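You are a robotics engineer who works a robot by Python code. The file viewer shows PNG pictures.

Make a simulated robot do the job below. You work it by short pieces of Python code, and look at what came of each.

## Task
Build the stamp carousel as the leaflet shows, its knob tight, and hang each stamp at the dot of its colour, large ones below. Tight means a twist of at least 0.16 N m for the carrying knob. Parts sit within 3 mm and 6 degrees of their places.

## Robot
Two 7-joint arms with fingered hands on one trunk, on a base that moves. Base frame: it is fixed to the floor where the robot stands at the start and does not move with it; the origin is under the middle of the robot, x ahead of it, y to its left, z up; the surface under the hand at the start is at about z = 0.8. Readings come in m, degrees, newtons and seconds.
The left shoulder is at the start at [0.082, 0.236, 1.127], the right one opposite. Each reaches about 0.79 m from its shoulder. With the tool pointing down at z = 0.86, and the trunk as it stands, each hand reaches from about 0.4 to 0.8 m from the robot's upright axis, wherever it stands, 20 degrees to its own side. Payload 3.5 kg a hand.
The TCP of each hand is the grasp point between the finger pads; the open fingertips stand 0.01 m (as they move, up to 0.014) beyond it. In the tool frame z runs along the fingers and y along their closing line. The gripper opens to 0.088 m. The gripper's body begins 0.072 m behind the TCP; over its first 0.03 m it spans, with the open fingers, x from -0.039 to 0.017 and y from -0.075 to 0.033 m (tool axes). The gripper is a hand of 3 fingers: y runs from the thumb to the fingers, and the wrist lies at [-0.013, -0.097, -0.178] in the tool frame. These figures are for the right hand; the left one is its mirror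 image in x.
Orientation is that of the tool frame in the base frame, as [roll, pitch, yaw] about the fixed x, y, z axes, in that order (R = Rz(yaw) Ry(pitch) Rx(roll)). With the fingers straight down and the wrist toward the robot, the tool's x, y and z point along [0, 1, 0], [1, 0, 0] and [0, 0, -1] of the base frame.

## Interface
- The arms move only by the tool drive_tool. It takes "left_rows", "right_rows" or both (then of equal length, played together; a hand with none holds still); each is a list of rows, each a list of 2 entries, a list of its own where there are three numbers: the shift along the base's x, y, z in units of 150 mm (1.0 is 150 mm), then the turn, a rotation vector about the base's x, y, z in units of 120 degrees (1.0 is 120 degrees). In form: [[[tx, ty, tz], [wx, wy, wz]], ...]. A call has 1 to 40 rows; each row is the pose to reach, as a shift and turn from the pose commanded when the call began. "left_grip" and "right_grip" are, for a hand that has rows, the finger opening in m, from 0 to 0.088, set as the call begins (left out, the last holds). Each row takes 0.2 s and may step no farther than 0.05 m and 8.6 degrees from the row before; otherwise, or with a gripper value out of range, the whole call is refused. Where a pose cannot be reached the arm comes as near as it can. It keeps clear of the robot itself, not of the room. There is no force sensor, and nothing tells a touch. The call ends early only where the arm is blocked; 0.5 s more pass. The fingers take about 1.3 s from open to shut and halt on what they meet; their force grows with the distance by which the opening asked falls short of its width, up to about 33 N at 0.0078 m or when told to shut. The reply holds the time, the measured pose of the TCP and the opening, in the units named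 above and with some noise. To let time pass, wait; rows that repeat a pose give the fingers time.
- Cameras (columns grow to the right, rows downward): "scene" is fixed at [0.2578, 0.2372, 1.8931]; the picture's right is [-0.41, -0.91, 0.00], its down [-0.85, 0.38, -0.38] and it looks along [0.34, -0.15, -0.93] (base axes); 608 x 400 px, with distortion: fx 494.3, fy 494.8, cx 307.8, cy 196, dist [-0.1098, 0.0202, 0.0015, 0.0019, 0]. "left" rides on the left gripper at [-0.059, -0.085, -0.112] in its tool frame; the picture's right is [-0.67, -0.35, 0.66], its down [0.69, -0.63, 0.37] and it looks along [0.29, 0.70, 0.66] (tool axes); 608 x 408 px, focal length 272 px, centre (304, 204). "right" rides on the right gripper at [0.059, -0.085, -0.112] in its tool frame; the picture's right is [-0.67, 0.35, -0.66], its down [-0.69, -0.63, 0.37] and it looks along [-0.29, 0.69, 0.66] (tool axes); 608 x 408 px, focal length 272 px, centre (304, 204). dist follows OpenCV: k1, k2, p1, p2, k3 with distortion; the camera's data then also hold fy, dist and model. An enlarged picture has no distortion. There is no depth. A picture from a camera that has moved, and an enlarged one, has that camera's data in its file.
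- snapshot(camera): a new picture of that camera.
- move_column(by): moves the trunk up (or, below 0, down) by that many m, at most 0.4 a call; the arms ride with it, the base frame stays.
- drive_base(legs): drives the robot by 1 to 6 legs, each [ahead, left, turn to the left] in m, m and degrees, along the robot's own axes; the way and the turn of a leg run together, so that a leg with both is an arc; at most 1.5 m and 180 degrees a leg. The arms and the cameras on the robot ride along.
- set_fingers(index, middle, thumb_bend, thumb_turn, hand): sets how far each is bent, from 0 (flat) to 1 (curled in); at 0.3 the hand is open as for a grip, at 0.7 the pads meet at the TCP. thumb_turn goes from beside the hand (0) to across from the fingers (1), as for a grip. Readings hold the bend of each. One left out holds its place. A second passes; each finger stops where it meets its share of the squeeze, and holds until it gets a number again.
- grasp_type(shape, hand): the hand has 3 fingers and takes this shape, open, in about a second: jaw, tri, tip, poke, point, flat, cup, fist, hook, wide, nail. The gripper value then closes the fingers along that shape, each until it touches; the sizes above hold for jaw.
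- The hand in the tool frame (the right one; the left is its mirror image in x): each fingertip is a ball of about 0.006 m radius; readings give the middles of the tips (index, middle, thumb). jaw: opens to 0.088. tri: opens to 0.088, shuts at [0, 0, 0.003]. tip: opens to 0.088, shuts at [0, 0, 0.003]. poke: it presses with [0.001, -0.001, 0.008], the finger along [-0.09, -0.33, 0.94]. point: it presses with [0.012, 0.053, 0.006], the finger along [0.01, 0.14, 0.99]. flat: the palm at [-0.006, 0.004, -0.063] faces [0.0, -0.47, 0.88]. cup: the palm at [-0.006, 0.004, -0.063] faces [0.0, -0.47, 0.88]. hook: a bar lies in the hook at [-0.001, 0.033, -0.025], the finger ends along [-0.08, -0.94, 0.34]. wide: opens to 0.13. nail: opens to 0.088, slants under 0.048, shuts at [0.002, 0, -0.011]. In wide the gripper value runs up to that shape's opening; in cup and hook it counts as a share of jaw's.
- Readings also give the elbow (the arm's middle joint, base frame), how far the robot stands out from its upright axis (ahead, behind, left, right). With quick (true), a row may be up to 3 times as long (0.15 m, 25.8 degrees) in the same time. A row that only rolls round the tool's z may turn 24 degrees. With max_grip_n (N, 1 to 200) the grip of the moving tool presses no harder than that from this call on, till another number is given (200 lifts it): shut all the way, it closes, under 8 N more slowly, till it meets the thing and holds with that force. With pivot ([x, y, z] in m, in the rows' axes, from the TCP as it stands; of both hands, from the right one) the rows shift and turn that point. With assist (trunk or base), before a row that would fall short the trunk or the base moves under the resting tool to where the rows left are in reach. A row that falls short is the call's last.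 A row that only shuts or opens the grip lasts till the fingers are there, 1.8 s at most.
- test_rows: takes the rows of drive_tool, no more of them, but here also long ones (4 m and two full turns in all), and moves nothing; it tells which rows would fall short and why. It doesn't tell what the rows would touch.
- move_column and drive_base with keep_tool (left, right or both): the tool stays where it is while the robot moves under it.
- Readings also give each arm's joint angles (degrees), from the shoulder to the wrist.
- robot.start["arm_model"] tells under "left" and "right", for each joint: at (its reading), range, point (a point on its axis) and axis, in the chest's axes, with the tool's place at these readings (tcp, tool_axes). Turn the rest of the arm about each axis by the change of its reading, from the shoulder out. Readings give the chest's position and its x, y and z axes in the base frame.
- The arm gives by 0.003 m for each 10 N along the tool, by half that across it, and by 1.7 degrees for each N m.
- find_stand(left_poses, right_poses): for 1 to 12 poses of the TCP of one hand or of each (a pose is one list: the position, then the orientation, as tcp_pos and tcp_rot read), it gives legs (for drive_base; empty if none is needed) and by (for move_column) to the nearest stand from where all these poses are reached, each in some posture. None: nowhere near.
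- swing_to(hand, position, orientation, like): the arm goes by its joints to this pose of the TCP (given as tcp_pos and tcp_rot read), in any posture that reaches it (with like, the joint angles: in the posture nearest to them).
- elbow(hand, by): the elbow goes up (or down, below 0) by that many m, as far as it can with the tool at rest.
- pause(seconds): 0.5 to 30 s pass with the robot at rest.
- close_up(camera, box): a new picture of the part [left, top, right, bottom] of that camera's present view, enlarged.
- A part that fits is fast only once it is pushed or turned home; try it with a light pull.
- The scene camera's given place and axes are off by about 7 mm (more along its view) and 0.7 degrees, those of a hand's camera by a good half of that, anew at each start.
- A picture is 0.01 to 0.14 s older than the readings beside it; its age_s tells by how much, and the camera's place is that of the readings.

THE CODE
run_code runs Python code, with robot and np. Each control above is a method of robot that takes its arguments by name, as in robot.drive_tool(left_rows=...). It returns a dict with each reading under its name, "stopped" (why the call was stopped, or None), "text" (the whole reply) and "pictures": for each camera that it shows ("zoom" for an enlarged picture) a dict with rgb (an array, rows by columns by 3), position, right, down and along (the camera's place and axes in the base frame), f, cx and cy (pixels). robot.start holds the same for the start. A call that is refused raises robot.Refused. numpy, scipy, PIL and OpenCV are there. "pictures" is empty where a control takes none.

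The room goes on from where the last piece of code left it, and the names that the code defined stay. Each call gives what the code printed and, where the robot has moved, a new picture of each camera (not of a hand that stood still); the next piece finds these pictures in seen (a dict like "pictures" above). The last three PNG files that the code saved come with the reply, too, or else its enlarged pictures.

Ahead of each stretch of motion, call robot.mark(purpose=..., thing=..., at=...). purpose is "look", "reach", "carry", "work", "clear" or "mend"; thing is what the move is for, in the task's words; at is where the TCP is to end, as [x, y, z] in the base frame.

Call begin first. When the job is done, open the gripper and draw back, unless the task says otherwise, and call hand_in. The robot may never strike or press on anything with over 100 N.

Request:
begin()

```text
The code runs in /workdir/runs/start0.
t: 0.0
left_tcp_pos: [0.4717, 0.305, 1.1239]
left_tcp_rot: [-179.9, 0.1, 90.1]
left_opening: 0.0878
left_shape: jaw
left_bend: [0.3, 0.3, 0.3, 0.97]
left_fingertips: [[-0.0043, 0.0487, 0.0015], [0.0089, 0.05, 0.0027], [0.0001, -0.0496, 0.0002]]
left_joint angles: [74.4, 92.2, -30.7, 119.0, 118.7, -104.5, 81.4]
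left_elbow: [0.1899, 0.5119, 1.1915]
right_tcp_pos: [0.4562, -0.0901, 1.1343]
right_tcp_rot: [-179.9, 0.0, 90.0]
right_opening: 0.0873
right_shape: jaw
right_bend: [0.3, 0.3, 0.3, 0.97]
right_fingertips: [[0.0045, 0.0493, 0.0022], [-0.0089, 0.0497, 0.0032], [0.0006, -0.0504, 0.0008]]
right_joint angles: [123.0, 64.0, -75.3, 119.4, -126.9, 105.3, -129.6]
right_elbow: [0.2968, -0.3844, 1.2916]
trunk travel left (down, up): [-0.2, 0.255]
robot x, y, heading: [0.0023, -0.0025, 0.0]
stands out: [0.535, 0.23, 0.577, 0.444]
chest position: [0.0243, 0.0003, 1.1223]
chest axes: [[0.9848, -0.0001, -0.1739], [0.0, 1.0, -0.0008], [0.1739, 0.0008, 0.9848]]
at 0 s; pictures: scene, right, left
```

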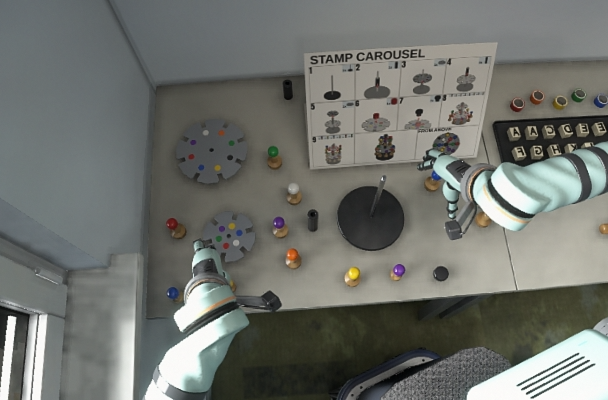

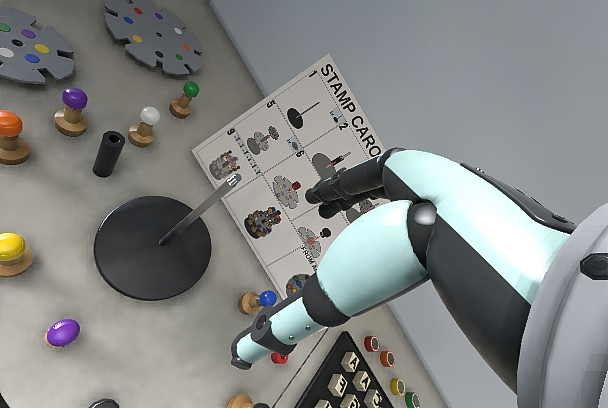

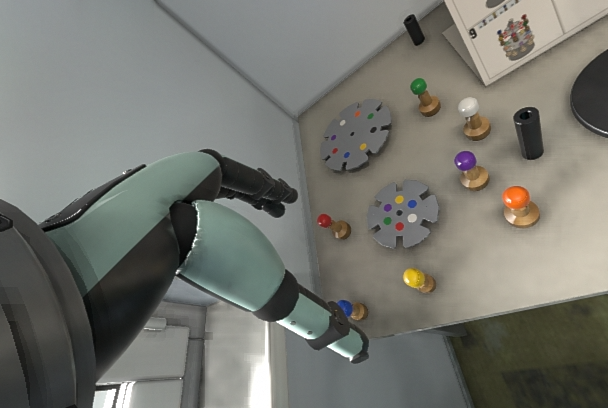

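```python
from PIL import Image
import numpy as np
def save(p,name):
    Image.fromarray(p['rgb']).save(name)
print(robot.start.keys())
print(robot.start['arm_model'])
for k,v in robot.start['pictures'].items():
    print(k,{a:b for a,b in v.items() if a!='rgb'})
r=robot.close_up(camera='scene',box=[298,35,502,175]); save(r['pictures']['zoom'],'a.png')
print({a:b for a,b in r['pictures']['zoom'].items() if a!='rgb'}, r['pictures']['zoom']['rgb'].shape)
r=robot.close_up(camera='scene',box=[300,55,402,122]); save(r['pictures']['zoom'],'b.png')
r=robot.close_up(camera='scene',box=[395,50,497,117]); save(r['pictures']['zoom'],'c.png')
```

```text
dict_keys(['stopped', 'text', 't', 'left_tcp_pos', 'left_tcp_rot', 'left_opening', 'left_shape', 'left_bend', 'left_fingertips', 'left_joint angles', 'left_elbow', 'right_tcp_pos', 'right_tcp_rot', 'right_opening', 'right_shape', 'right_bend', 'right_fingertips', 'right_joint angles', 'right_elbow', 'trunk travel left (down, up)', 'robot x, y, heading', 'stands out', 'chest position', 'chest axes', 'pictures', 'arm_model'])
{'left': {'at': [74.35, 92.16, -30.71, 119.01, 118.66, -104.5, 81.44], 'range': [[-66.0, 170.0], [-23.0, 147.0], [-147.0, 147.0], [2.0, 144.0], [-164.0, 164.0], [-164.0, 164.0], [-172.0, 172.0]], 'point': [[0.0363, 0.1722, 0.0009], [0.0555, 0.2352, 0.0149], [0.078, 0.3204, 0.0348], [0.1508, 0.5097, 0.0993], [0.2123, 0.4604, 0.154], [0.3086, 0.315, 0.2398], [0.349, 0.3151, 0.2023]], 'axis': [[0.001, -0.9551, -0.2962], [0.2669, -0.2852, 0.9206], [-0.2489, -0.9432, -0.2201], [0.6642, -0.0009, -0.7475], [-0.4957, 0.748, -0.4413], [-0.949, -0.1298, -0.2874], [-0.733, -0.0009, 0.6803]], 'slides': [False, False, False, False, False, False, False], 'tcp': [0.4353, 0.3025, 0.0818], 'tool_axes': [[-0.0011, 1.0, 0.0002], [0.9844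, 0.001, 0.176], [0.176, 0.0004, -0.9844]]}, 'right': {'at': [122.96, 63.95, -75.33, 119.4, -126.87, 105.31, -129.57], 'range': [[-66.0, 170.0], [-23.0, 147.0], [-147.0, 147.0], [2.0, 144.0], [-164.0, 164.0], [-164.0, 164.0], [-172.0, 172.0]], 'point': [[0.0364, -0.1739, 0.0006], [0.053, -0.2322, 0.03], [0.1048, -0.2851, 0.0817], [0.2387, -0.3854, 0.2133], [0.2698, -0.2978, 0.2372], [0.2917, -0.1049, 0.2462], [0.332, -0.1048, 0.2087]], 'axis': [[-0.0008, -0.9556, 0.2948], [0.5465, -0.2473, -0.8001], [0.5731, -0.5862, 0.5726], [-0.6834, 0.0438, 0.7288], [0.1127, 0.9926, 0.046], [-0.0883, 0.5523, -0.8289], [0.7325, 0.001, -0.6808]], 'slides': [False, False, False, False, False, False, False], 'tcp': [0.4182, -0.092, 0.0881], 'tool_axes': [[-0.0005, 1.0, 0.0009], [0.9845, 0.0004, 0.1753], [0.1753, 0.001, -0.9845]]}}
scene {'position': array([0.2578, 0.2372, 1.8931]), 'right': array([-0.4091, -0.9125,  0.    ]), 'down': array([-0.8455,  0.379 , -0.3762]), 'along': array([ 0.3433, -0.1539, -0.9265]), 'f': 494.3, 'cx': 307.8, 'cy': 196.0, 'fy': 494.8, 'dist': array([-0.1098,  0.0202,  0.0015,  0.0019,  0.    ]), 'model': 'radial', 'age_s': 0.026}
right {'position': array([ 0.371 , -0.0318,  1.2461]), 'right': array([ 0.3495, -0.6697,  0.6552]), 'down': array([-0.6294, -0.6859, -0.3653]), 'along': array([ 0.6941, -0.2847, -0.6612]), 'f': 272.0, 'cx': 304.0, 'cy': 204.0, 'age_s': 0.034}
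left {'position': array([0.3876, 0.2452, 1.2363]), 'right': array([-0.3498, -0.6712, -0.6536]), 'down': array([-0.6293,  0.6851, -0.3668]), 'along': array([ 0.6939,  0.283 , -0.6621]), 'f': 272.0, 'cx': 304.0, 'cy': 204.0, 'age_s': 0.034}
{'position': array([0.2578, 0.2372, 1.8931]), 'right': array([-0.4091, -0.9125,  0.    ]), 'down': array([-0.8455,  0.379 , -0.3762]), 'along': array([ 0.3433, -0.1539, -0.9265]), 'f': 1355.4, 'cx': 44.0, 'cy': 454.2, 'age_s': 0.026} (397, 608, 3)
at 0 s; pictures: a.png, b.png, c.png
```

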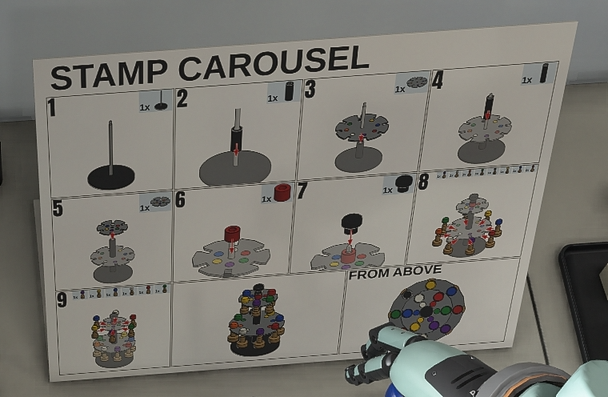

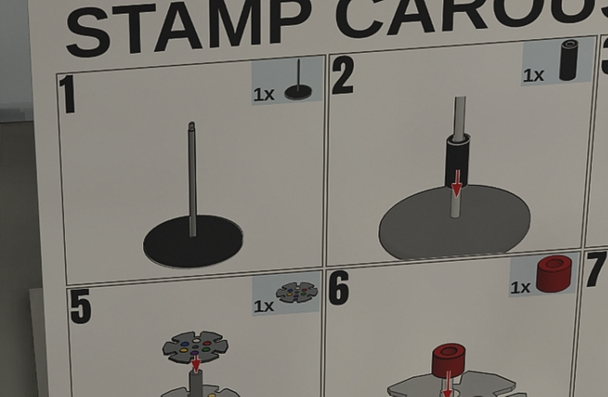

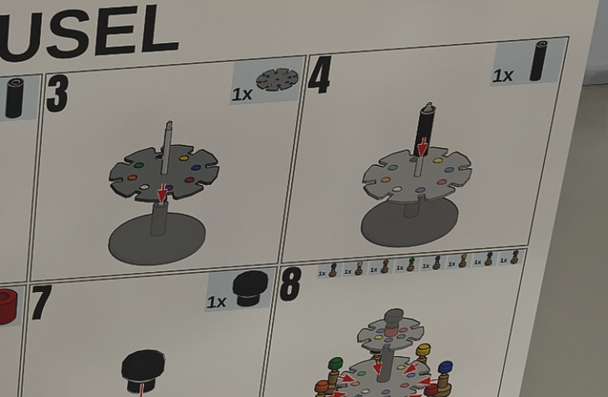

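```python
r=robot.close_up(camera='scene',box=[303,95,405,162]); save(r['pictures']['zoom'],'a.png')
r=robot.close_up(camera='scene',box=[392,90,494,157]); save(r['pictures']['zoom'],'b.png')
r=robot.close_up(camera='scene',box=[305,118,415,172]); save(r['pictures']['zoom'],'c.png')
```

```text
at 0 s; pictures: a.png, b.png, c.png
```

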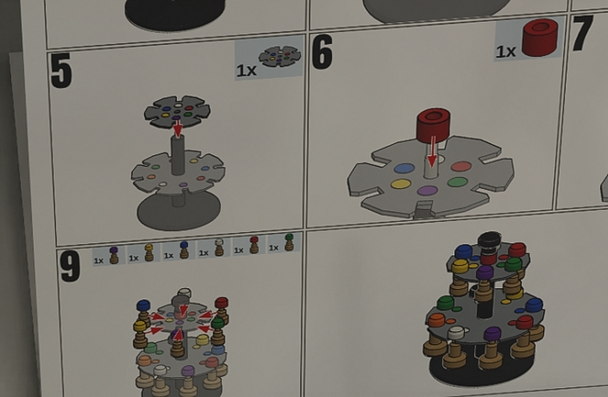

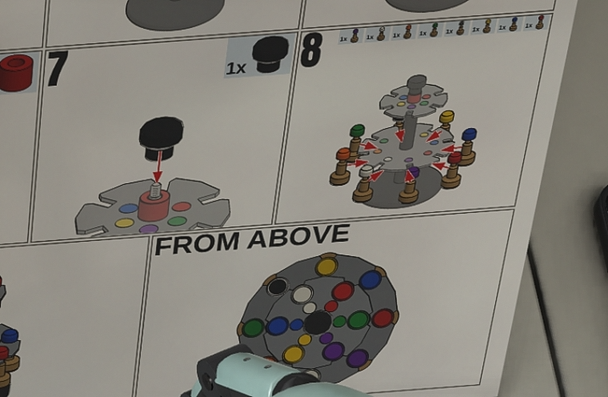

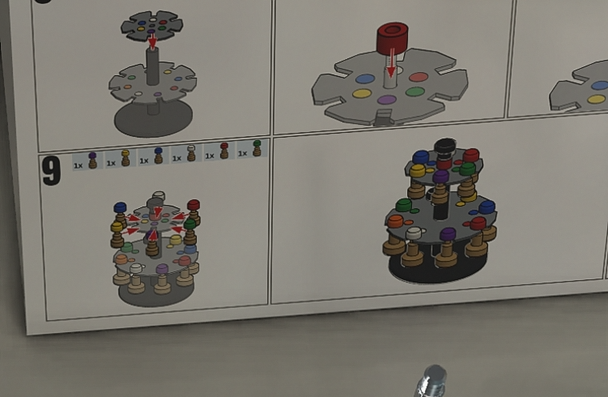

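```python
r=robot.close_up(camera='scene',box=[145,70,345,200]); save(r['pictures']['zoom'],'a.png')
r=robot.close_up(camera='scene',box=[145,190,345,320]); save(r['pictures']['zoom'],'b.png')
r=robot.close_up(camera='scene',box=[320,160,530,300]); save(r['pictures']['zoom'],'c.png')
```

```text
at 0 s; pictures: a.png, b.png, c.png
```

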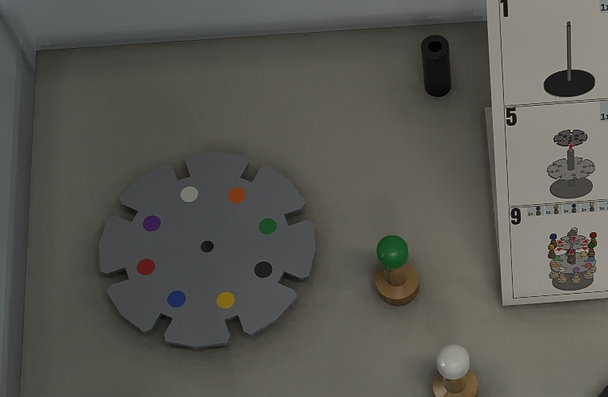

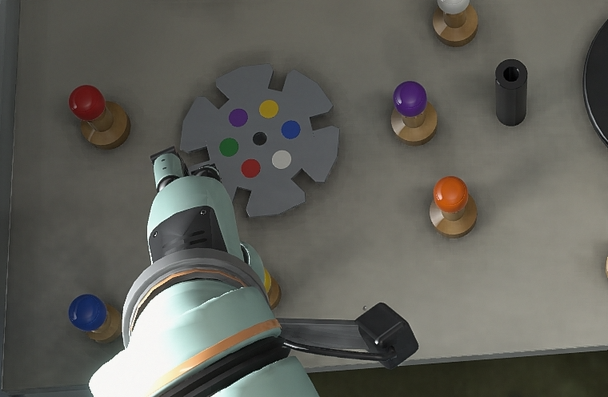

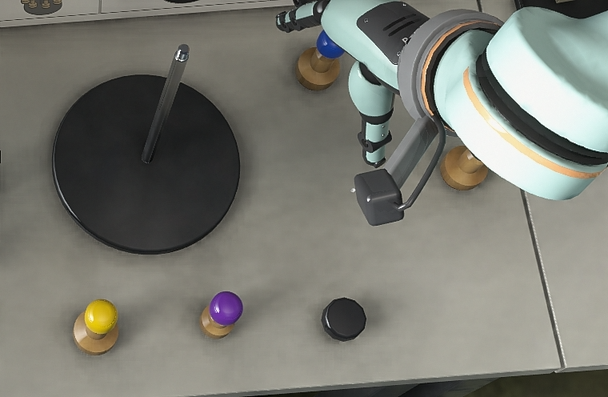

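```python
r=robot.close_up(camera='right',box=[180,260,420,408]); save(r['pictures']['zoom'],'a.png')
r=robot.close_up(camera='scene',box=[420,130,608,300]); save(r['pictures']['zoom'],'b.png')
r=robot.close_up(camera='left',box=[300,150,560,350]); save(r['pictures']['zoom'],'c.png')
```

```text
at 0 s; pictures: a.png, b.png, c.png
```

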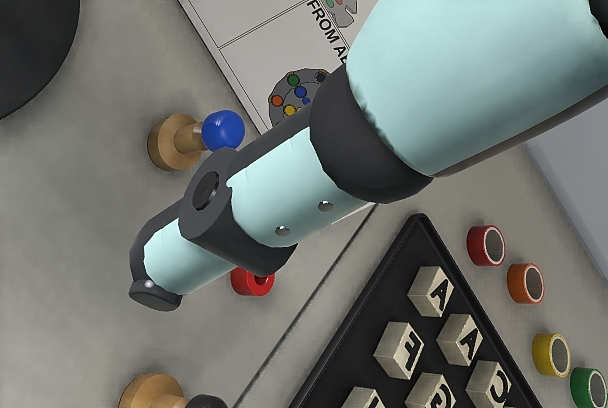

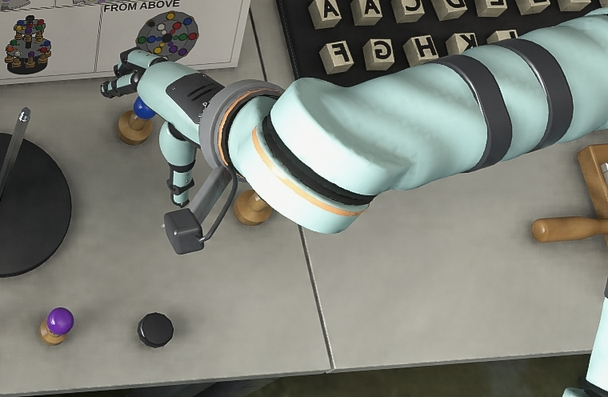

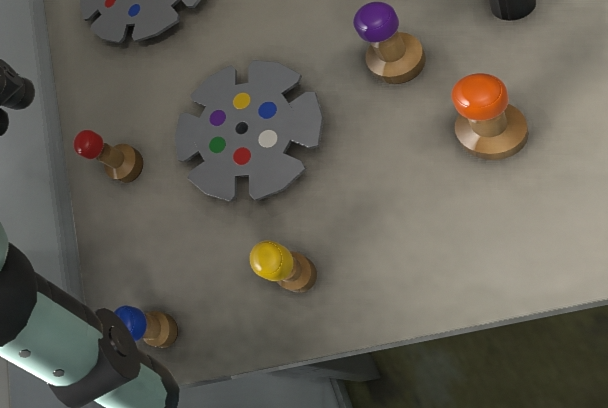

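```python
import cv2
from scipy.spatial.transform import Rotation as Rot
def K(p): return np.array([[p['f'],0,p['cx']],[0,p.get('fy',p['f']),p['cy']],[0,0,1.]])
def Rc(p):
    M=np.array([p['right'],p['down'],p['along']],float)
    u,s,vt=np.linalg.svd(M); return u@vt
def ray(p,uv):
    uv=np.array(uv,float).reshape(1,1,2)
    d=p.get('dist',None)
    n=cv2.undistortPoints(uv,K(p),None if d is None else np.array(d,float)).ravel()
    v=Rc(p).T@np.array([n[0],n[1],1.]); return np.array(p['position'],float), v/np.linalg.norm(v)
def onz(p,uv,z):
    o,v=ray(p,uv); return o+v*(z-o[2])/v[2]
def proj(p,X):
    X=np.array(X,float).reshape(-1,3)
    c=(X-np.array(p['position']))@Rc(p).T
    d=p.get('dist',None)
    uv,_=cv2.projectPoints(c,np.zeros(3),np.zeros(3),K(p),None if d is None else np.array(d,float))
    return uv.reshape(-1,2)
def tri(obs):
    A=np.zeros((3,3));b=np.zeros(3);rs=[]
    for p,uv in obs:
        o,v=ray(p,uv);M=np.eye(3)-np.outer(v,v);A+=M;b+=M@o;rs.append((o,M))
    X=np.linalg.solve(A,b)
    return X,[float(np.linalg.norm(M@(X-o))) for o,M in rs]
np.set_printoptions(precision=4,suppress=True,linewidth=160)
S0=robot.start['pictures']
sc=S0['scene']
for n,uv in dict(green=(275,163),white=(294,198),purple=(281,231),orange=(293,262),red=(178,231),blueS=(176,297),yellowL=(352,279),purpleS=(396,274),knob=(441,274),base=(370,217),sl1=(313,226),sl2=(288,96),bigdisc=(211,151),smalldisc=(229,236),blueL=(432,184),black=(483,218),c1=(157,87),c2=(146,319),c3=(516,290),leafL=(311,169),leafR=(478,157)).items():
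    print(n,onz(sc,uv,0.8))
print(tri([(sc,(211,151)),(S0['left'],(353,134)),(S0['right'],(157,37))]))
print(tri([(sc,(229,236)),(S0['left'],(399,213)),(S0['right'],(18,43))]))
print(tri([(sc,(384,178)),(S0['right'],(236,178))]))
print(tri([(sc,(371,215)),(S0['right'],(162,243))]))
```

```text
green [0.7756 0.0934 0.8   ]
white [0.6716 0.0877 0.8   ]
purple [0.6083 0.1483 0.8   ]
orange [0.5293 0.1523 0.8   ]
red [0.7067 0.3691 0.8   ]
blueS [0.5617 0.4234 0.8   ]
yellowL [0.4394 0.0473 0.8   ]
purpleS [ 0.4087 -0.0482  0.8   ]
knob [ 0.3661 -0.1414  0.8   ]
base [ 0.5545 -0.0559  0.8   ]
sl1 [0.5891 0.0754 0.8   ]
sl2 [ 0.9415 -0.0124  0.8   ]
bigdisc [0.8721 0.2265 0.8   ]
smalldisc [0.6464 0.2634 0.8   ]
blueL [ 0.5684 -0.232   0.8   ]
black [ 0.4416 -0.3007  0.8   ]
c1 [1.1148 0.2952 0.8   ]
c2 [0.5423 0.5013 0.8   ]
c3 [ 0.2618 -0.2799  0.8   ]
leafL [0.7245 0.0194 0.8   ]
leafR [ 0.5851 -0.3752  0.8   ]
(array([0.8534, 0.2328, 0.8276]), [0.006618913615381864, 0.006021482067992729, 0.007481787371692305])
(array([0.6314, 0.27  , 0.833 ]), [0.008030452887178307, 0.007201322961245624, 0.004954194215337948])
(array([ 0.5461, -0.0478,  1.0416]), [0.0031497902103885325, 0.00314979021038844])
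(array([ 0.5428, -0.0479,  0.8324]), [0.0068422668583414835, 0.006842266858341375])
at 0 s; pictures: none, as the robot has not moved
```

```python
def zoom(cam,c,w,name=None):
    H={'scene':400,'left':408,'right':408}[cam]
    h=w*H/608
    l=min(max(c[0]-w/2,0),608-w); t=min(max(c[1]-h/2,0),H-h)
    r=robot.close_up(camera=cam,box=[l,t,l+w,t+h]); p=r['pictures']['zoom']
    if name: save(p,name)
    return p
Z={}
Z['s_sl1']=zoom('scene',(313,220),100,'a.png')
Z['s_sl2']=zoom('scene',(288,89),100,'b.png')
Z['r_post']=zoom('right',(200,205),120,'c.png')
```

```text
at 0 s; pictures: a.png, b.png, c.png
```

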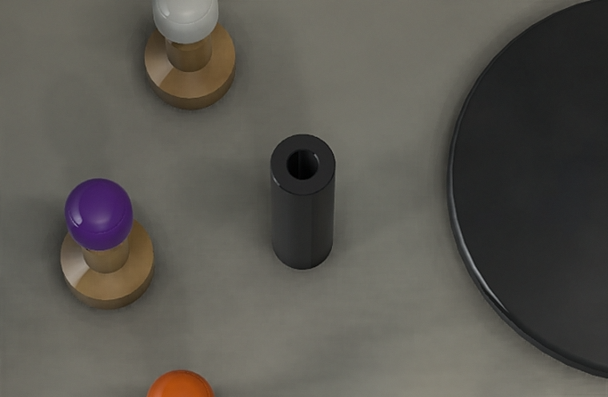

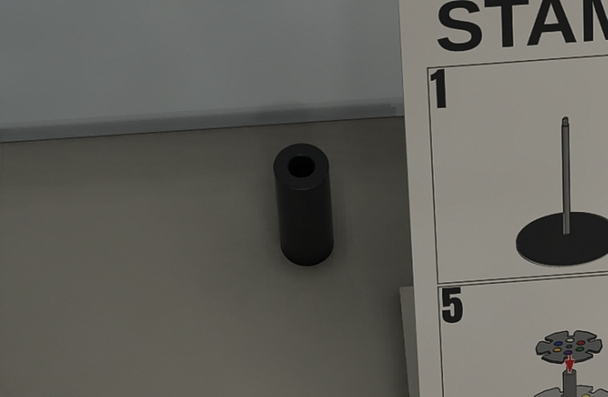

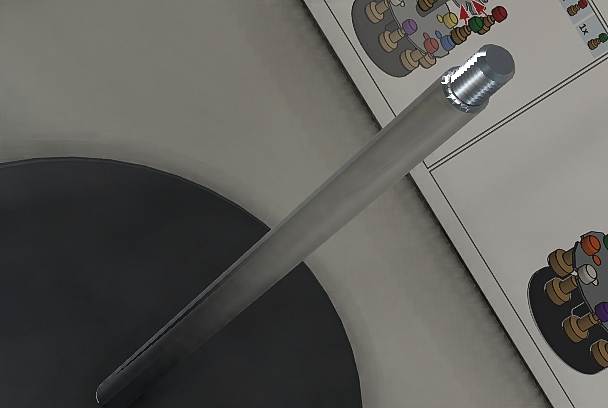

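```python
Z['l_sl1']=zoom('left',(528,133),100,'a.png')
Z['l_sl2']=zoom('left',(414,33),100,'b.png')
Z['r_sl1']=zoom('right',(110,153),100,'c.png')
```

```text
at 0 s; pictures: a.png, b.png, c.png
```

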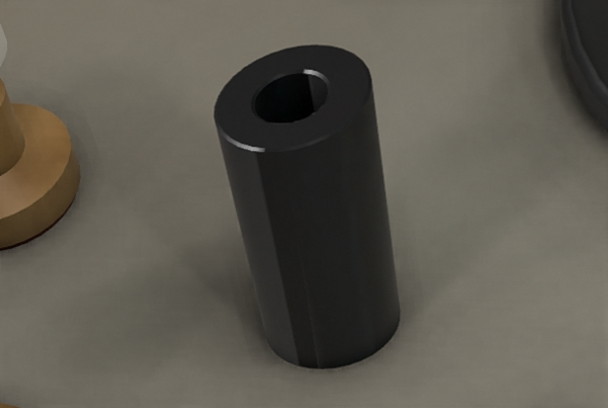

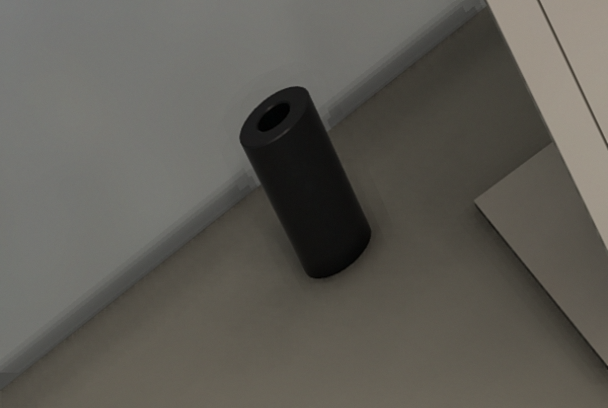

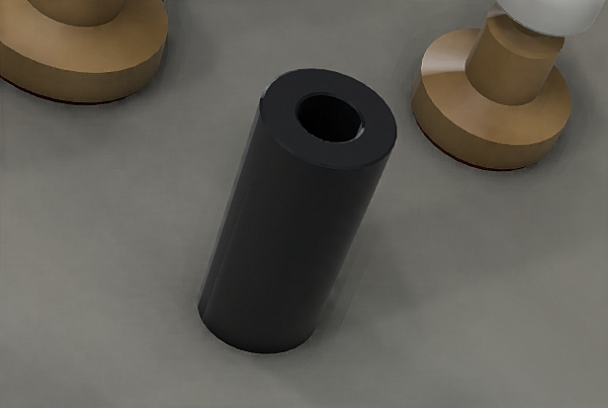

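```python
Z['s_big']=zoom('scene',(211,151),120,'a.png')
Z['l_big']=zoom('left',(356,135),130,'b.png')
Z['r_big']=zoom('right',(153,40),130,'c.png')
```

```text
at 0 s; pictures: a.png, b.png, c.png
```

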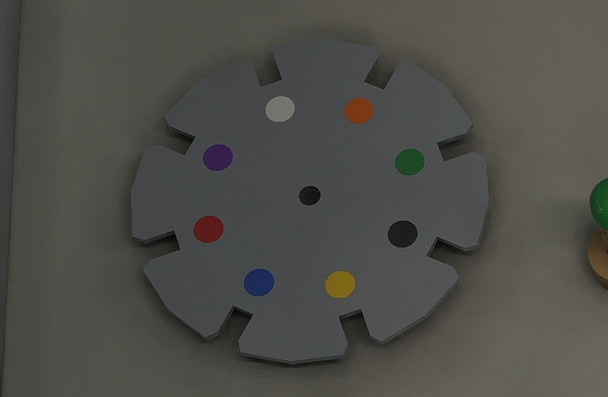

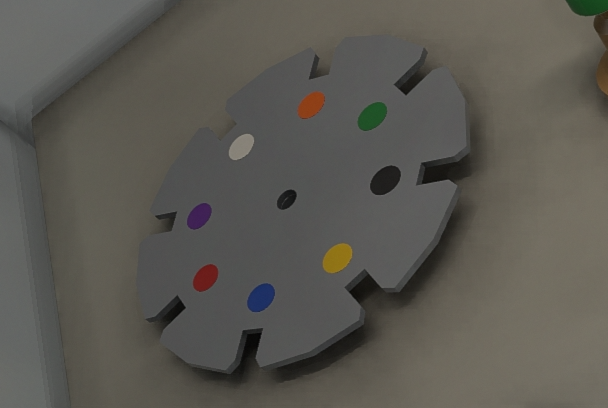

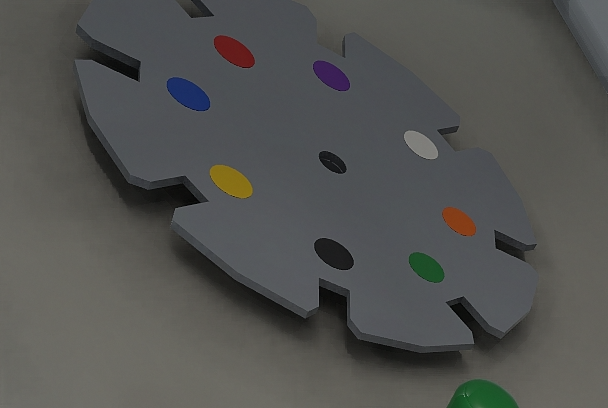

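```python
Z['s_small']=zoom('scene',(229,236),100,'a.png')
Z['l_small']=zoom('left',(402,214),120,'b.png')
Z['r_small']=zoom('right',(60,45),130,'c.png')
```

```text
at 0 s; pictures: a.png, b.png, c.png
```

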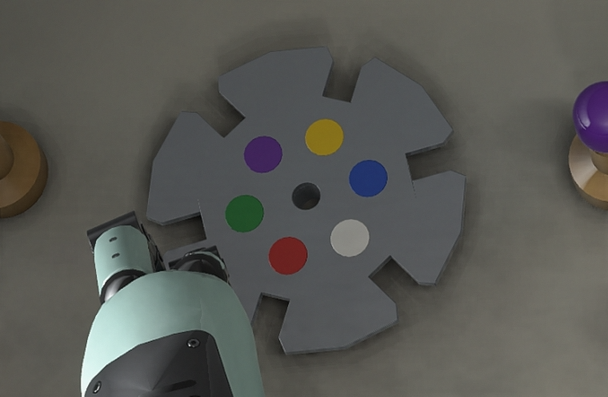

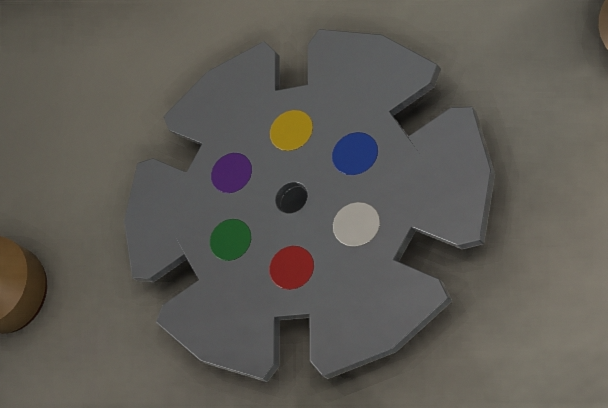

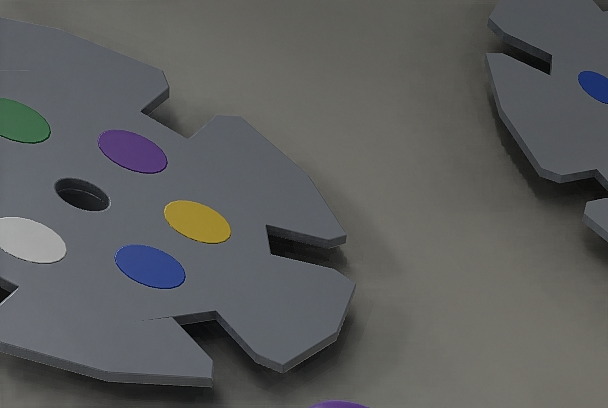

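```python
from scipy import ndimage as ndi
from scipy.optimize import least_squares
def blob(p,uv,tol=22,rad=45):
    im=cv2.GaussianBlur(p['rgb'],(3,3),0).astype(float)
    u,v=int(uv[0]),int(uv[1])
    c=np.median(im[v-2:v+3,u-2:u+3].reshape(-1,3),0)
    m=np.linalg.norm(im-c,axis=2)<tol
    yy,xx=np.mgrid[:im.shape[0],:im.shape[1]]
    m&=((xx-u)**2+(yy-v)**2<rad**2)
    lab,n=ndi.label(m); m=lab==lab[v,u]
    m=ndi.binary_fill_holes(m)
    return np.array([xx[m].mean(),yy[m].mean()]),int(m.sum())
seeds={
's_big':dict(white=(280,109),orange=(359,111),green=(409,162),black=(402,234),yellow=(340,284),blue=(259,282),red=(208,229),purple=(218,157)),
'l_big':dict(white=(241,147),orange=(311,105),green=(372,116),black=(385,180),yellow=(337,258),blue=(261,297),red=(205,277),purple=(199,215)),
'r_big':dict(white=(421,144),orange=(459,221),green=(426,267),black=(334,254),yellow=(231,181),blue=(188,94),red=(234,51),purple=(331,75)),
's_small':dict(yellow=(324,137),blue=(368,178),white=(350,238),red=(288,256),green=(244,213),purple=(263,154)),
'l_small':dict(yellow=(291,130),blue=(355,153),white=(356,224),red=(292,267),green=(231,239),purple=(231,172)),
'r_small':dict(yellow=(197,221),blue=(150,266),purple=(133,151)),
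}
dots={}
for k,d in seeds.items():
    for c,uv in d.items():
        q,n=blob(Z[k],uv); dots[(k,c)]=q
        print(k,c,q,n)
```

```text
s_big white [279.6166 108.6474] 553
s_big orange [358.4742 110.4971] 523
s_big green [409.1983 161.6305] 590
s_big black [402.0918 233.5225] 599
s_big yellow [339.6602 284.0438] 571
s_big blue [258.5228 282.0031] 635
s_big red [208.0473 228.7432] 592
s_big purple [217.4074 157.1143] 621
l_big white [240.8656 146.3844] 424
l_big orange [310.6651 104.6152] 421
l_big green [371.7959 115.9663] 534
l_big black [385.0204 179.8146] 588
l_big yellow [336.9908 257.7394] 541
l_big blue [260.5312 297.2609] 529
l_big red [205.0869 277.3685] 426
l_big purple [198.7546 215.7917] 432
r_big white [420.5378 144.5052] 582
r_big orange [458.7238 221.1805] 543
r_big green [426.0074 267.0206] 678
r_big black [333.4761 253.7985] 794
r_big yellow [230.7364 181.0798] 827
r_big blue [187.8931  93.7357] 889
r_big red [233.7473  51.1618] 748
r_big purple [330.9682  75.4559] 691
s_small yellow [324.0819 136.7321] 989
s_small blue [367.746  177.9365] 1071
s_small white [349.3309 237.5751] 1085
s_small red [287.4714 255.2915] 1067
s_small green [244.0634 213.1093] 1089
s_small purple [262.7161 154.0449] 1092
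l_small yellow [290.8958 129.6742] 1200
l_small blue [354.5437 153.0622] 1431
l_small white [355.531  224.0026] 1550
l_small red [291.1901 267.0674] 1394
l_small green [230.247  239.0994] 1267
l_small purple [231.1501 172.3315] 1246
r_small yellow [197.0915 221.3435] 1837
r_small blue [149.5464 265.6294] 2059
r_small purple [131.9838 150.3146] 1974
at 0 s; pictures: none, as the robot has not moved
```

```python
Z['s_post']=zoom('scene',(375,205),110,'a.png')
Z['r_base']=zoom('right',(165,240),190,'b.png')
Z['l_base']=zoom('left',(560,90),170,'c.png')
```

```text
at 0 s; pictures: a.png, b.png, c.png
```

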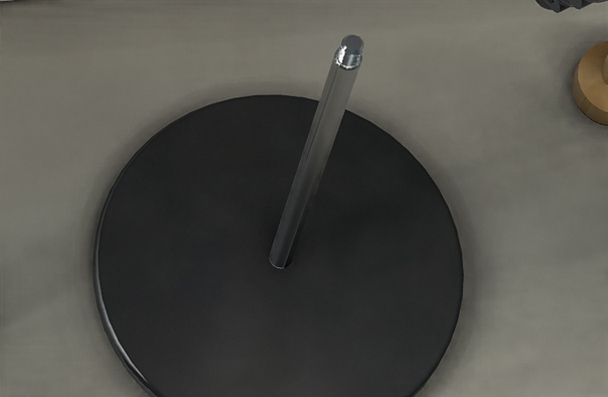

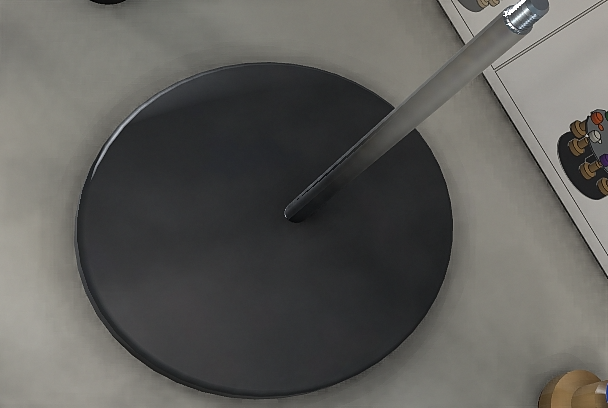

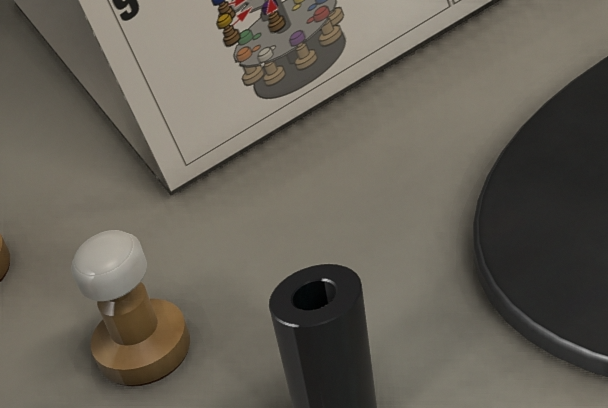

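```python
CAL={'scene':np.zeros(6),'left':np.zeros(6),'right':np.zeros(6)}
def corr(p,cam,c=None):
    c=CAL[cam] if c is None else c
    R=Rc(p); q=dict(p)
    q['position']=np.array(p['position'])+R.T@c[:3]
    R2=Rot.from_rotvec(c[3:]).as_matrix()@R
    q['right'],q['down'],q['along']=R2
    return q
camof=lambda k:{'s':'scene','l':'left','r':'right'}[k[0]]
OBS=[] # (picture key, point name, uv, sigma px)
for (k,c),q in dots.items(): OBS.append((k,k[2:]+'_'+c,q+0.5,0.7))
OBS+= [('s_sl1','sl1top',(303.5,164),1),('l_sl1','sl1top',(293.5,97.5),1.5),('r_sl1','sl1top',(329,118),1.5),
       ('s_sl2','sl2top',(301.5,166),1),('l_sl2','sl2top',(274,116.5),1.5),
       ('s_post','posttop',(352.5,44),1.5),('r_post','posttop',(498,61),2),
       ('s_post','postbot',(280,260),2),('r_base','postbot',(293,213),2.5)]
def pj(p,X):
    c=Rc(p)@(X-p['position'])
    if p.get('dist') is not None: return proj(p,X)[0]
    return np.array([p['f']*c[0]/c[2]+p['cx'],p.get('fy',p['f'])*c[1]/c[2]+p['cy']])
PT={}
def BA(extra=None,verbose=True):
    names=sorted({o[1] for o in OBS})
    x0=[CAL['scene'],CAL['left'],CAL['right']]
    for n in names:
        if n not in PT:
            PT[n]=tri([(corr(Z[o[0]],camof(o[0])),o[2]) for o in OBS if o[1]==n])[0]
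        x0.append(PT[n])
    x0=np.concatenate(x0)
    def un(x):
        return {'scene':x[:6],'left':x[6:12],'right':x[12:18]},{n:x[18+3*i:21+3*i] for i,n in enumerate(names)}
    def res(x):
        C,P=un(x); r=[]
        pics={k:corr(Z[k],camof(k),C[camof(k)]) for k in {o[0] for o in OBS}}
        for k,n,uv,s in OBS: r+=list((pj(pics[k],P[n])-np.array(uv))/s)
        r+=list(C['scene'][:3]/np.array([.005,.005,.008]))+list(C['scene'][3:]/np.radians(.5))
        for h in('left','right'): r+=list(C[h][:3]/.003)+list(C[h][3:]/np.radians(.3))
        if extra: r+=list(extra(P))
        return np.array(r)
    s=least_squares(res,x0,x_scale=0.001,loss='soft_l1',f_scale=2)
    C,P=un(s.x); CAL.update(C); PT.update(P)
    if verbose:
        print('cost',s.cost)
        for k in C: print(k,C[k][:3]*1000,np.degrees(C[k][3:]))
        r=res(s.x)[:2*len(OBS)].reshape(-1,2)
        for o,e in zip(OBS,r):
            if np.abs(e).max()>2: print('res',o[0],o[1],e)
    return s
def ex0(P):
    r=[]
    for d in('big','small'):
        zs=np.array([v[2] for n,v in P.items() if n.startswith(d+'_')])
        r+=list((zs-zs.mean())/0.0003)
    r+=list((P['posttop'][:2]-P['postbot'][:2])/0.0005)
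    return r
s=BA(ex0)
for n,v in PT.items(): print(n,v)
```

```text
cost 4.317604325053978
scene [ 0.8141  1.441  -9.105 ] [ 0.3279  0.3152 -0.186 ]
left [ 2.0946 -0.9452 -1.8568] [ 0.1483 -0.321   0.1209]
right [-1.5376 -2.9765  1.6643] [ 0.0252 -0.2034 -0.0935]
big_black [0.8147 0.1999 0.8301]
big_blue [0.819  0.2727 0.8301]
big_green [0.8502 0.1827 0.8301]
big_orange [0.8876 0.1955 0.8301]
big_purple [0.8919 0.2683 0.8301]
big_red [0.8564 0.2856 0.8301]
big_white [0.9049 0.231  0.8302]
big_yellow [0.8018 0.2372 0.8301]
postbot [ 0.5416 -0.0432  0.8262]
posttop [ 0.5416 -0.0433  1.0503]
sl1top [0.5781 0.0873 0.8965]
sl2top [ 0.9297 -0.0025  0.8672]
small_blue [0.628  0.2484 0.8301]
small_green [0.6342 0.296  0.8301]
small_purple [0.6533 0.2814 0.8302]
small_red [0.612  0.2869 0.8301]
small_white [0.6089 0.2632 0.8301]
small_yellow [0.6502 0.2576 0.8301]
at 0 s; pictures: none, as the robot has not moved
```

```python
def C_(k): return corr(Z[k],camof(k))
def circ(c,r,n=72):
    a=np.linspace(0,2*np.pi,n,endpoint=False)
    return np.c_[c[0]+r*np.cos(a),c[1]+r*np.sin(a),np.full(n,c[2])]
def draw(p,curves,name,col=(0,255,0),sc=1):
    im=p['rgb'].copy()
    if sc!=1: im=cv2.resize(im,None,fx=sc,fy=sc,interpolation=cv2.INTER_CUBIC)
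    for X in curves:
        uv=proj(p,X)*sc-0.5
        if len(uv)==1: cv2.drawMarker(im,tuple(int(round(a)) for a in uv[0]),(255,0,255),cv2.MARKER_CROSS,9,1)
        else:
            for a in uv: cv2.circle(im,(int(round(a[0]*16)),int(round(a[1]*16))),10,col,-1,cv2.LINE_AA,4)
    Image.fromarray(im).save(name)
def fitcirc(obs,x0,fix=None):
    # obs: list of (pic,[uv...]); x=[cx,cy,z,r]
    x0=np.array(x0,float); fr=[i for i in range(4) if not(fix and i in fix)]
    def res(y):
        x=x0.copy(); x[fr]=y; r=[]
        for p,uvs in obs:
            for uv in uvs: r.append(np.linalg.norm(onz(p,uv,x[2])[:2]-x[:2])-x[3])
        return np.array(r)*1000
    s=least_squares(res,x0[fr],x_scale=.001); x=x0.copy(); x[fr]=s.x
    return x,np.round(s.fun,2)
print(fitcirc([(C_('l_sl1'),[(215,118),(250,149),(372,78),(320,45),(330,134),(250,66)]),(C_('r_sl1'),[(260,105),(310,69),(397,135),(345,169),(285,148)]),(C_('s_sl1'),[(271,164),(336,164),(303,134),(303,194)])],[.578,.087,.896,.012]))
print(fitcirc([(C_('l_sl1'),[(275,352),(320,369),(375,353),(400,320)]),(C_('r_sl1'),[(198,310),(225,343),(270,353),(312,332)]),(C_('s_sl1'),[(274,248),(303,269),(331,250)])],[.578,.087,.81,.012]))
print(fitcirc([(C_('l_sl2'),[(240,137),(255,148),(308,95),(295,86),(262,104),(290,130)]),(C_('s_sl2'),[(274,166),(329,166),(301,143),(302,189)])],[.93,0,.867,.012]))
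print(fitcirc([(C_('l_sl2'),[(307,274),(320,278),(350,263),(371,235)]),(C_('s_sl2'),[(281,248),(307,266),(333,247)])],[.93,0,.81,.012]))
print(fitcirc([(C_('l_sl1'),[(252,107),(280,123),(329,88),(305,70)]),(C_('r_sl1'),[(295,112),(320,92),(364,125),(340,143)])],[.578,.087,.896,.006]))
print('base',fitcirc([(C_('r_base'),[(453,225),(270,62),(400,108),(400,345)]),(C_('s_post'),[(463,280),(270,95),(170,125),(420,165)])],[.54,-.04,.826,.07]))
for k in ('big','small'):
    P=np.array([v for n,v in PT.items() if n.startswith(k+'_')]); c=P.mean(0); print(k,c,np.linalg.norm(P-c,axis=1))
    for n,v in PT.items():
        if n.startswith(k+'_'): print(n,np.degrees(np.arctan2(*(v-c)[1::-1])))
```

```text
(array([0.5785, 0.0872, 0.8959, 0.0116]), array([ 0.22,  0.11,  0.06,  0.  , -0.33, -0.24,  0.21,  0.03,  0.03,  0.02,  0.09, -0.07,  0.21, -0.08, -0.26]))
(array([0.5784, 0.0872, 0.8083, 0.0115]), array([ 0.15,  0.05, -0.15, -0.03,  0.11,  0.12, -0.06, -0.01, -0.18, -0.1 ,  0.1 ]))
(array([ 0.9303, -0.0027,  0.8664,  0.0116]), array([ 0.14, -0.06, -0.36,  0.39, -0.18,  0.19, -0.03,  0.06, -0.08, -0.08]))
(array([ 0.9293, -0.0022,  0.81  ,  0.0117]), array([-0.05,  0.27, -0.26,  0.19, -0.09,  0.03, -0.09]))
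(array([0.5785, 0.0874, 0.8964, 0.0058]), array([ 0.04, -0.15, -0.22,  0.07,  0.18, -0.02, -0.07,  0.17]))
base (array([ 0.5413, -0.0434,  0.8231,  0.0771]), array([-0.24, -0.46,  1.06,  0.63,  0.12, -0.19, -0.08, -0.84]))
big [0.8533 0.2341 0.8301] [0.0516 0.0516 0.0515 0.0516 0.0516 0.0516 0.0516 0.0516]
big_black -138.42838769167548
big_blue 131.63413540820744
big_green -93.4078429423824
big_orange -48.385675403252456
big_purple 41.57175665739082
big_red 86.57954376595701
big_white -3.4079582688525725
big_yellow 176.58240170596181
small [0.6311 0.2722 0.8301] [0.0241 0.024  0.024  0.0241 0.024  0.0241]
small_blue -97.46999776411135
small_green 82.51535513561238
small_purple 22.424404371734415
small_red 142.5168523836995
small_white -157.87592401854045
small_yellow -37.54574707685519
at 0 s; pictures: none, as the robot has not moved
```

```python
zoom('scene',(450,330),320,'a.png')
zoom('right',(370,230),300,'b.png')
zoom('left',(270,260),300,'c.png')
scc=corr(sc,'scene')
for z in (0.0,0.2,0.3,0.8,1.0,1.2):
    print(z,onz(scc,(415,349),z),onz(scc,(345,385),z),onz(scc,(480,348),z),onz(scc,(400,385),z))
for n,uv in dict(c1=(157,87),c2=(146,319),c3=(516,290),leafL=(311,169),leafR=(478,157),back=(300,77)).items(): print(n,onz(scc,uv,0.809))
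```

```text
0.0 [ 0.2269 -0.1742  0.    ] [0.2204 0.1184 0.    ] [ 0.1254 -0.3987  0.    ] [ 0.1366 -0.0639  0.    ]
0.2 [ 0.2296 -0.1308  0.2   ] [0.2238 0.131  0.2   ] [ 0.1389 -0.3317  0.2   ] [ 0.1488 -0.0321  0.2   ]
0.3 [ 0.231  -0.1091  0.3   ] [0.2256 0.1373 0.3   ] [ 0.1456 -0.2981  0.3   ] [ 0.155  -0.0162  0.3   ]
0.8 [ 0.2379 -0.0006  0.8   ] [0.2342 0.1689 0.8   ] [ 0.1792 -0.1306  0.8   ] [0.1856 0.0633 0.8   ]
1.0 [0.2407 0.0429 1.    ] [0.2376 0.1815 1.    ] [ 0.1926 -0.0635  1.    ] [0.1979 0.0951 1.    ]
1.2 [0.2434 0.0863 1.2   ] [0.2411 0.1942 1.2   ] [0.206  0.0035 1.2   ] [0.2101 0.1269 1.2   ]
c1 [1.1051 0.3043 0.809 ]
c2 [0.535  0.5112 0.809 ]
c3 [ 0.2537 -0.2673  0.809 ]
leafL [0.715  0.0298 0.809 ]
leafR [ 0.5749 -0.3616  0.809 ]
back [ 0.9722 -0.0544  0.809 ]
at 0 s; pictures: a.png, b.png, c.png
```

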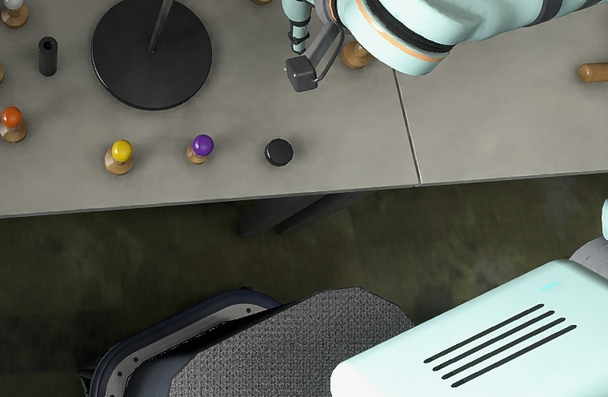

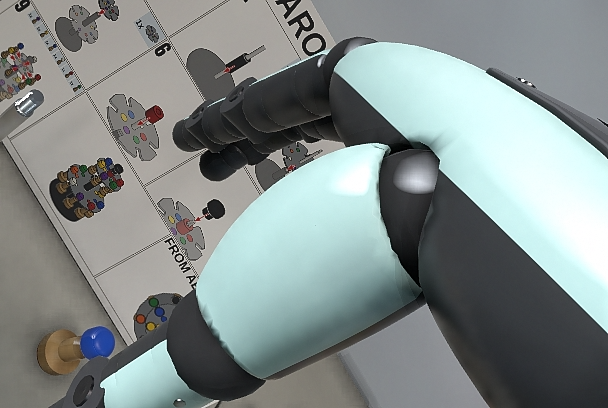

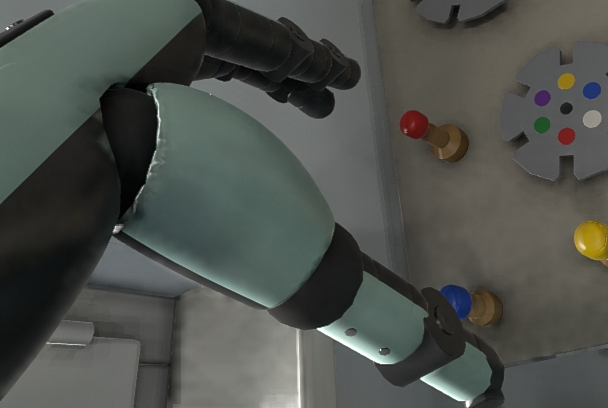

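```python
def RR(hand,psi,tilt,roll=0):
    # tool z points at azimuth psi, tilt below horizontal; closing line level (roll turns about tool z)
    p,t=np.radians(psi),np.radians(tilt)
    z=np.array([np.cos(t)*np.cos(p),np.cos(t)*np.sin(p),-np.sin(t)])
    y=np.array([np.sin(p),-np.cos(p),0])*(1 if hand=='right' else -1)
    M=np.c_[np.cross(y,z),y,z]
    return M@Rot.from_euler('z',roll,degrees=True).as_matrix()
def rpy(M): return Rot.from_matrix(M).as_euler('xyz',degrees=True)
def Rm(e): return Rot.from_euler('xyz',e,degrees=True).as_matrix()
def pose(p,M): return [float(a) for a in list(p)+list(rpy(M))]
for psi in (-20,-45,-70):
  for tilt in (30,45,60):
    r=robot.find_stand(left_poses=[pose([0.93,-0.002,0.85],RR('left',psi,tilt))])
    print(psi,tilt,r['text'].replace('\n',' ')[:300])
```

```text
-20 30 legs: [[0.075, -0.075, 0.0], [0.0, 0.0, -15.0]] by: -0.2
-20 45 legs: [[0.075, 0.0, 0.0], [0.0, 0.0, -30.0]] by: -0.2
-20 60 legs: [[0.15, 0.0, 0.0], [0.0, 0.0, -30.0]] by: -0.1
-45 30 legs: [[0.075, 0.0, 0.0], [0.0, 0.0, -15.0]] by: -0.2
-45 45 legs: [[0.075, -0.075, 0.0], [0.0, 0.0, -15.0]] by: -0.2
-45 60 legs: [[0.075, 0.0, 0.0], [0.0, 0.0, -30.0]] by: -0.2
-70 30 legs: [[0.075, -0.075, 0.0], [0.0, 0.0, -15.0]] by: -0.2
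-70 45 legs: [[0.075, 0.0, 0.0], [0.0, 0.0, -30.0]] by: -0.2
-70 60 legs: [[0.225, 0.075, 0.0], [0.0, 0.0, -15.0]] by: -0.1
at 0 s; pictures: scene
```

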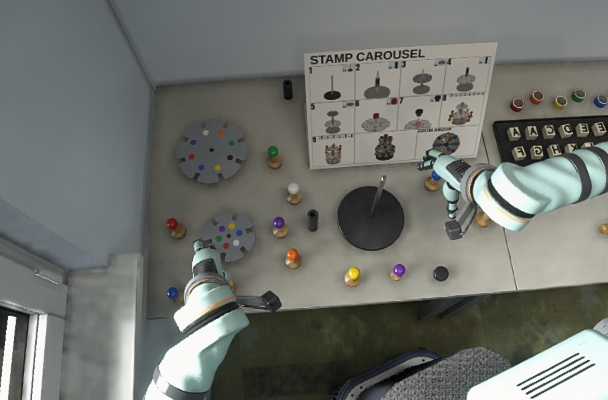

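```python
AM=robot.start['arm_model']
ST={k:v for k,v in robot.start.items() if k not in('pictures','arm_model')}
def chest(st=None):
    st=st or ST
    A=np.array(st['chest axes']).T
    u,s,vt=np.linalg.svd(A)
    return np.array(st['chest position']),u@vt
def rotm(a,t):
    K_=np.array([[0,-a[2],a[1]],[a[2],0,-a[0]],[-a[1],a[0],0]])
    return np.eye(3)+np.sin(t)*K_+(1-np.cos(t))*K_@K_
_am={}
for h in AM:
    m=AM[h]; A=np.array(m['tool_axes']).T; u,s_,vt=np.linalg.svd(A)
    ax=np.array(m['axis']); ax/=np.linalg.norm(ax,axis=1)[:,None]
    _am[h]=dict(at=np.array(m['at']),pt=np.array(m['point']),ax=ax,tcp=np.array(m['tcp']),R=u@vt,rng=np.array(m['range']))
def fk(h,q,ch=None):
    m=_am[h]; cp,cR=ch or chest()
    R=cR.copy(); t=cp.copy(); P=[];A=[]
    for i in range(7):
        P.append(R@m['pt'][i]+t); A.append(R@m['ax'][i])
        Ri=rotm(m['ax'][i],np.radians(q[i]-m['at'][i]))
        t=t+R@(m['pt'][i]-Ri@m['pt'][i]); R=R@Ri
    return R@m['tcp']+t,R@m['R'],np.array(P),np.array(A)
def ik(h,p,M,q0,ch=None,it=150,center=0.02):
    m=_am[h]; q=np.array(q0,float); lo,hi=m['rng'].T; mid=(lo+hi)/2; half=(hi-lo)/2
    for k in range(it):
        x,R,P,A=fk(h,q,ch)
        e=np.r_[np.array(p)-x,0.3*Rot.from_matrix(M@R.T).as_rotvec()]
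        J=np.r_[np.cross(A,x-P).T,0.3*A.T]
        w=np.ones(7)
        for _ in range(3):
            Jw=J*w; Ji=Jw.T@np.linalg.inv(Jw@Jw.T+1e-4*np.eye(6))
            dq=Ji@e
            g=-center*((q-mid)/half)**5*5
            dq=dq+(np.eye(7)-Ji@Jw)@(g*w)*(k<it-20)
            bad=((q>=hi-1)&(dq>0))|((q<=lo+1)&(dq<0))
            if not (bad&(w>0)).any(): break
            w[bad]=0
        dq=np.degrees(dq*w); n=np.abs(dq).max()
        if n>12: dq*=12/n
        q=np.clip(q+dq,lo+1,hi-1)
        if n<0.02: break
    x,R,P,A=fk(h,q,ch)
    return q,np.linalg.norm(np.array(p)-x),np.degrees(Rot.from_matrix(M@R.T).magnitude()),P
for h in('left','right'):
    x,R,P,A=fk(h,ST[h+'_joint angles']); print(h,x,ST[h+'_tcp_pos'],rpy(R)); print(P); print((P-x)@R); print(A@R)
def cur(h): return np.array(ST[h+'_tcp_pos']),Rm(ST[h+'_tcp_rot'])
def rowto(h,p,M,base=None):
    p0,M0=base or cur(h)
    return [list(map(float,(np.array(p)-p0)/0.15)),list(map(float,np.degrees(Rot.from_matrix(M@M0.T).as_rotvec())/120))]
r=robot.test_rows(left_rows=[rowto('left',[0.93,-0.002,0.95],RR('left',-45,45))]); print(r['text'])
r=robot.test_rows(left_rows=[rowto('left',[0.5416,-0.043,1.1],RR('left',-45,45)),rowto('left',[0.5416,-0.043,0.86],RR('left',-45,45))]); print(r['text'])
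```

```text
left [0.4671 0.3029 1.1274] [0.4717, 0.305, 1.1239] [179.8389   0.0156  90.0407]
[[0.0602 0.1725 1.1167]
 [0.0815 0.2355 1.1271]
 [0.1071 0.3207 1.1428]
 [0.1899 0.5101 1.1937]
 [0.2599 0.4608 1.2369]
 [0.3697 0.3155 1.3049]
 [0.403  0.3156 1.261 ]]
[[-0.1301 -0.407   0.0095]
 [-0.0671 -0.3856 -0.0008]
 [ 0.0181 -0.3599 -0.0165]
 [ 0.2074 -0.2769 -0.0671]
 [ 0.1581 -0.2067 -0.1102]
 [ 0.0127 -0.0969 -0.1778]
 [ 0.0127 -0.0637 -0.1338]]
[[-0.9552 -0.052   0.2912]
 [-0.2851  0.4243 -0.8595]
 [-0.9431 -0.284   0.1727]
 [-0.0014  0.5227  0.8525]
 [ 0.748  -0.5653  0.3478]
 [-0.1294 -0.9848  0.1158]
 [ 0.     -0.6018 -0.7986]]
right [ 0.4516 -0.0918  1.137 ] [0.4562, -0.0901, 1.1343] [179.8145  -0.033   90.035 ]
[[ 0.0603 -0.1736  1.1167]
 [ 0.0817 -0.2319  1.1428]
 [ 0.1416 -0.2848  1.1848]
 [ 0.2962 -0.3851  1.2913]
 [ 0.331  -0.2975  1.3095]
 [ 0.3542 -0.1046  1.3145]
 [ 0.3874 -0.1046  1.2707]]
[[-0.0816 -0.3915  0.019 ]
 [-0.1399 -0.37   -0.0071]
 [-0.1928 -0.3099 -0.0489]
 [-0.2932 -0.155  -0.155 ]
 [-0.2056 -0.1201 -0.173 ]
 [-0.0127 -0.0968 -0.1778]
 [-0.0126 -0.0637 -0.1339]]
[[-0.9552  0.0509 -0.2916]
 [-0.2486  0.3967  0.8836]
 [-0.5865  0.6644 -0.4633]
 [ 0.0448 -0.5445 -0.8376]
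 [ 0.9925  0.1199 -0.0248]
 [ 0.552  -0.2318  0.801 ]
 [-0.      0.6018  0.7986]]
left hand would fall short: row 1 (row 1: the arm is stretched; short by 0.151 m and 17.0 degrees; no clear posture reaches the last pose from here; it does with the base 0.2 m ahead and 0.0 to the left; with assist the robot looks for a place from which the rows are in reach)
left fingertips at the last pose, as now bent (base frame): [[0.967, 0.028, 0.953], [0.961, 0.035, 0.943], [0.894, -0.039, 0.95]]
left hand would fall short: row 1, 2 (row 1: joint 7 at its end (1 is at the shoulder); short by 0.076 m and 14.0 degrees; another posture of the arm reaches the last pose; with assist the robot looks for a place from which the rows are in reach)
left fingertips at the last pose, as now bent (base frame): [[0.578, -0.013, 0.863], [0.572, -0.006, 0.853], [0.505, -0.08, 0.86]]
at 0 s; pictures: scene
```

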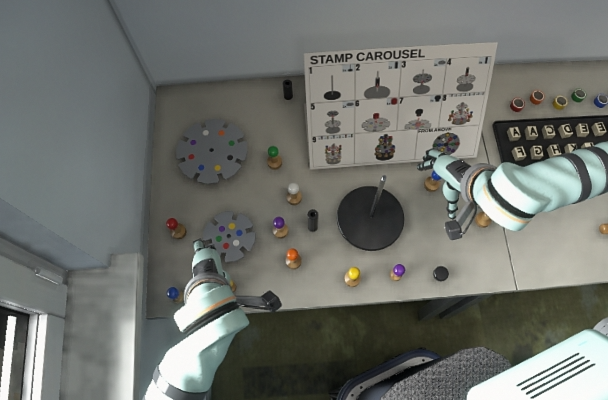

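```python
Z['r_orange']=zoom('right',(50,128),110,'a.png')
Z['r_green']=zoom('right',(170,112),100,'b.png')
Z['l_yS']=zoom('left',(385,295),130,'c.png')
```

```text
at 0 s; pictures: a.png, b.png, c.png
```

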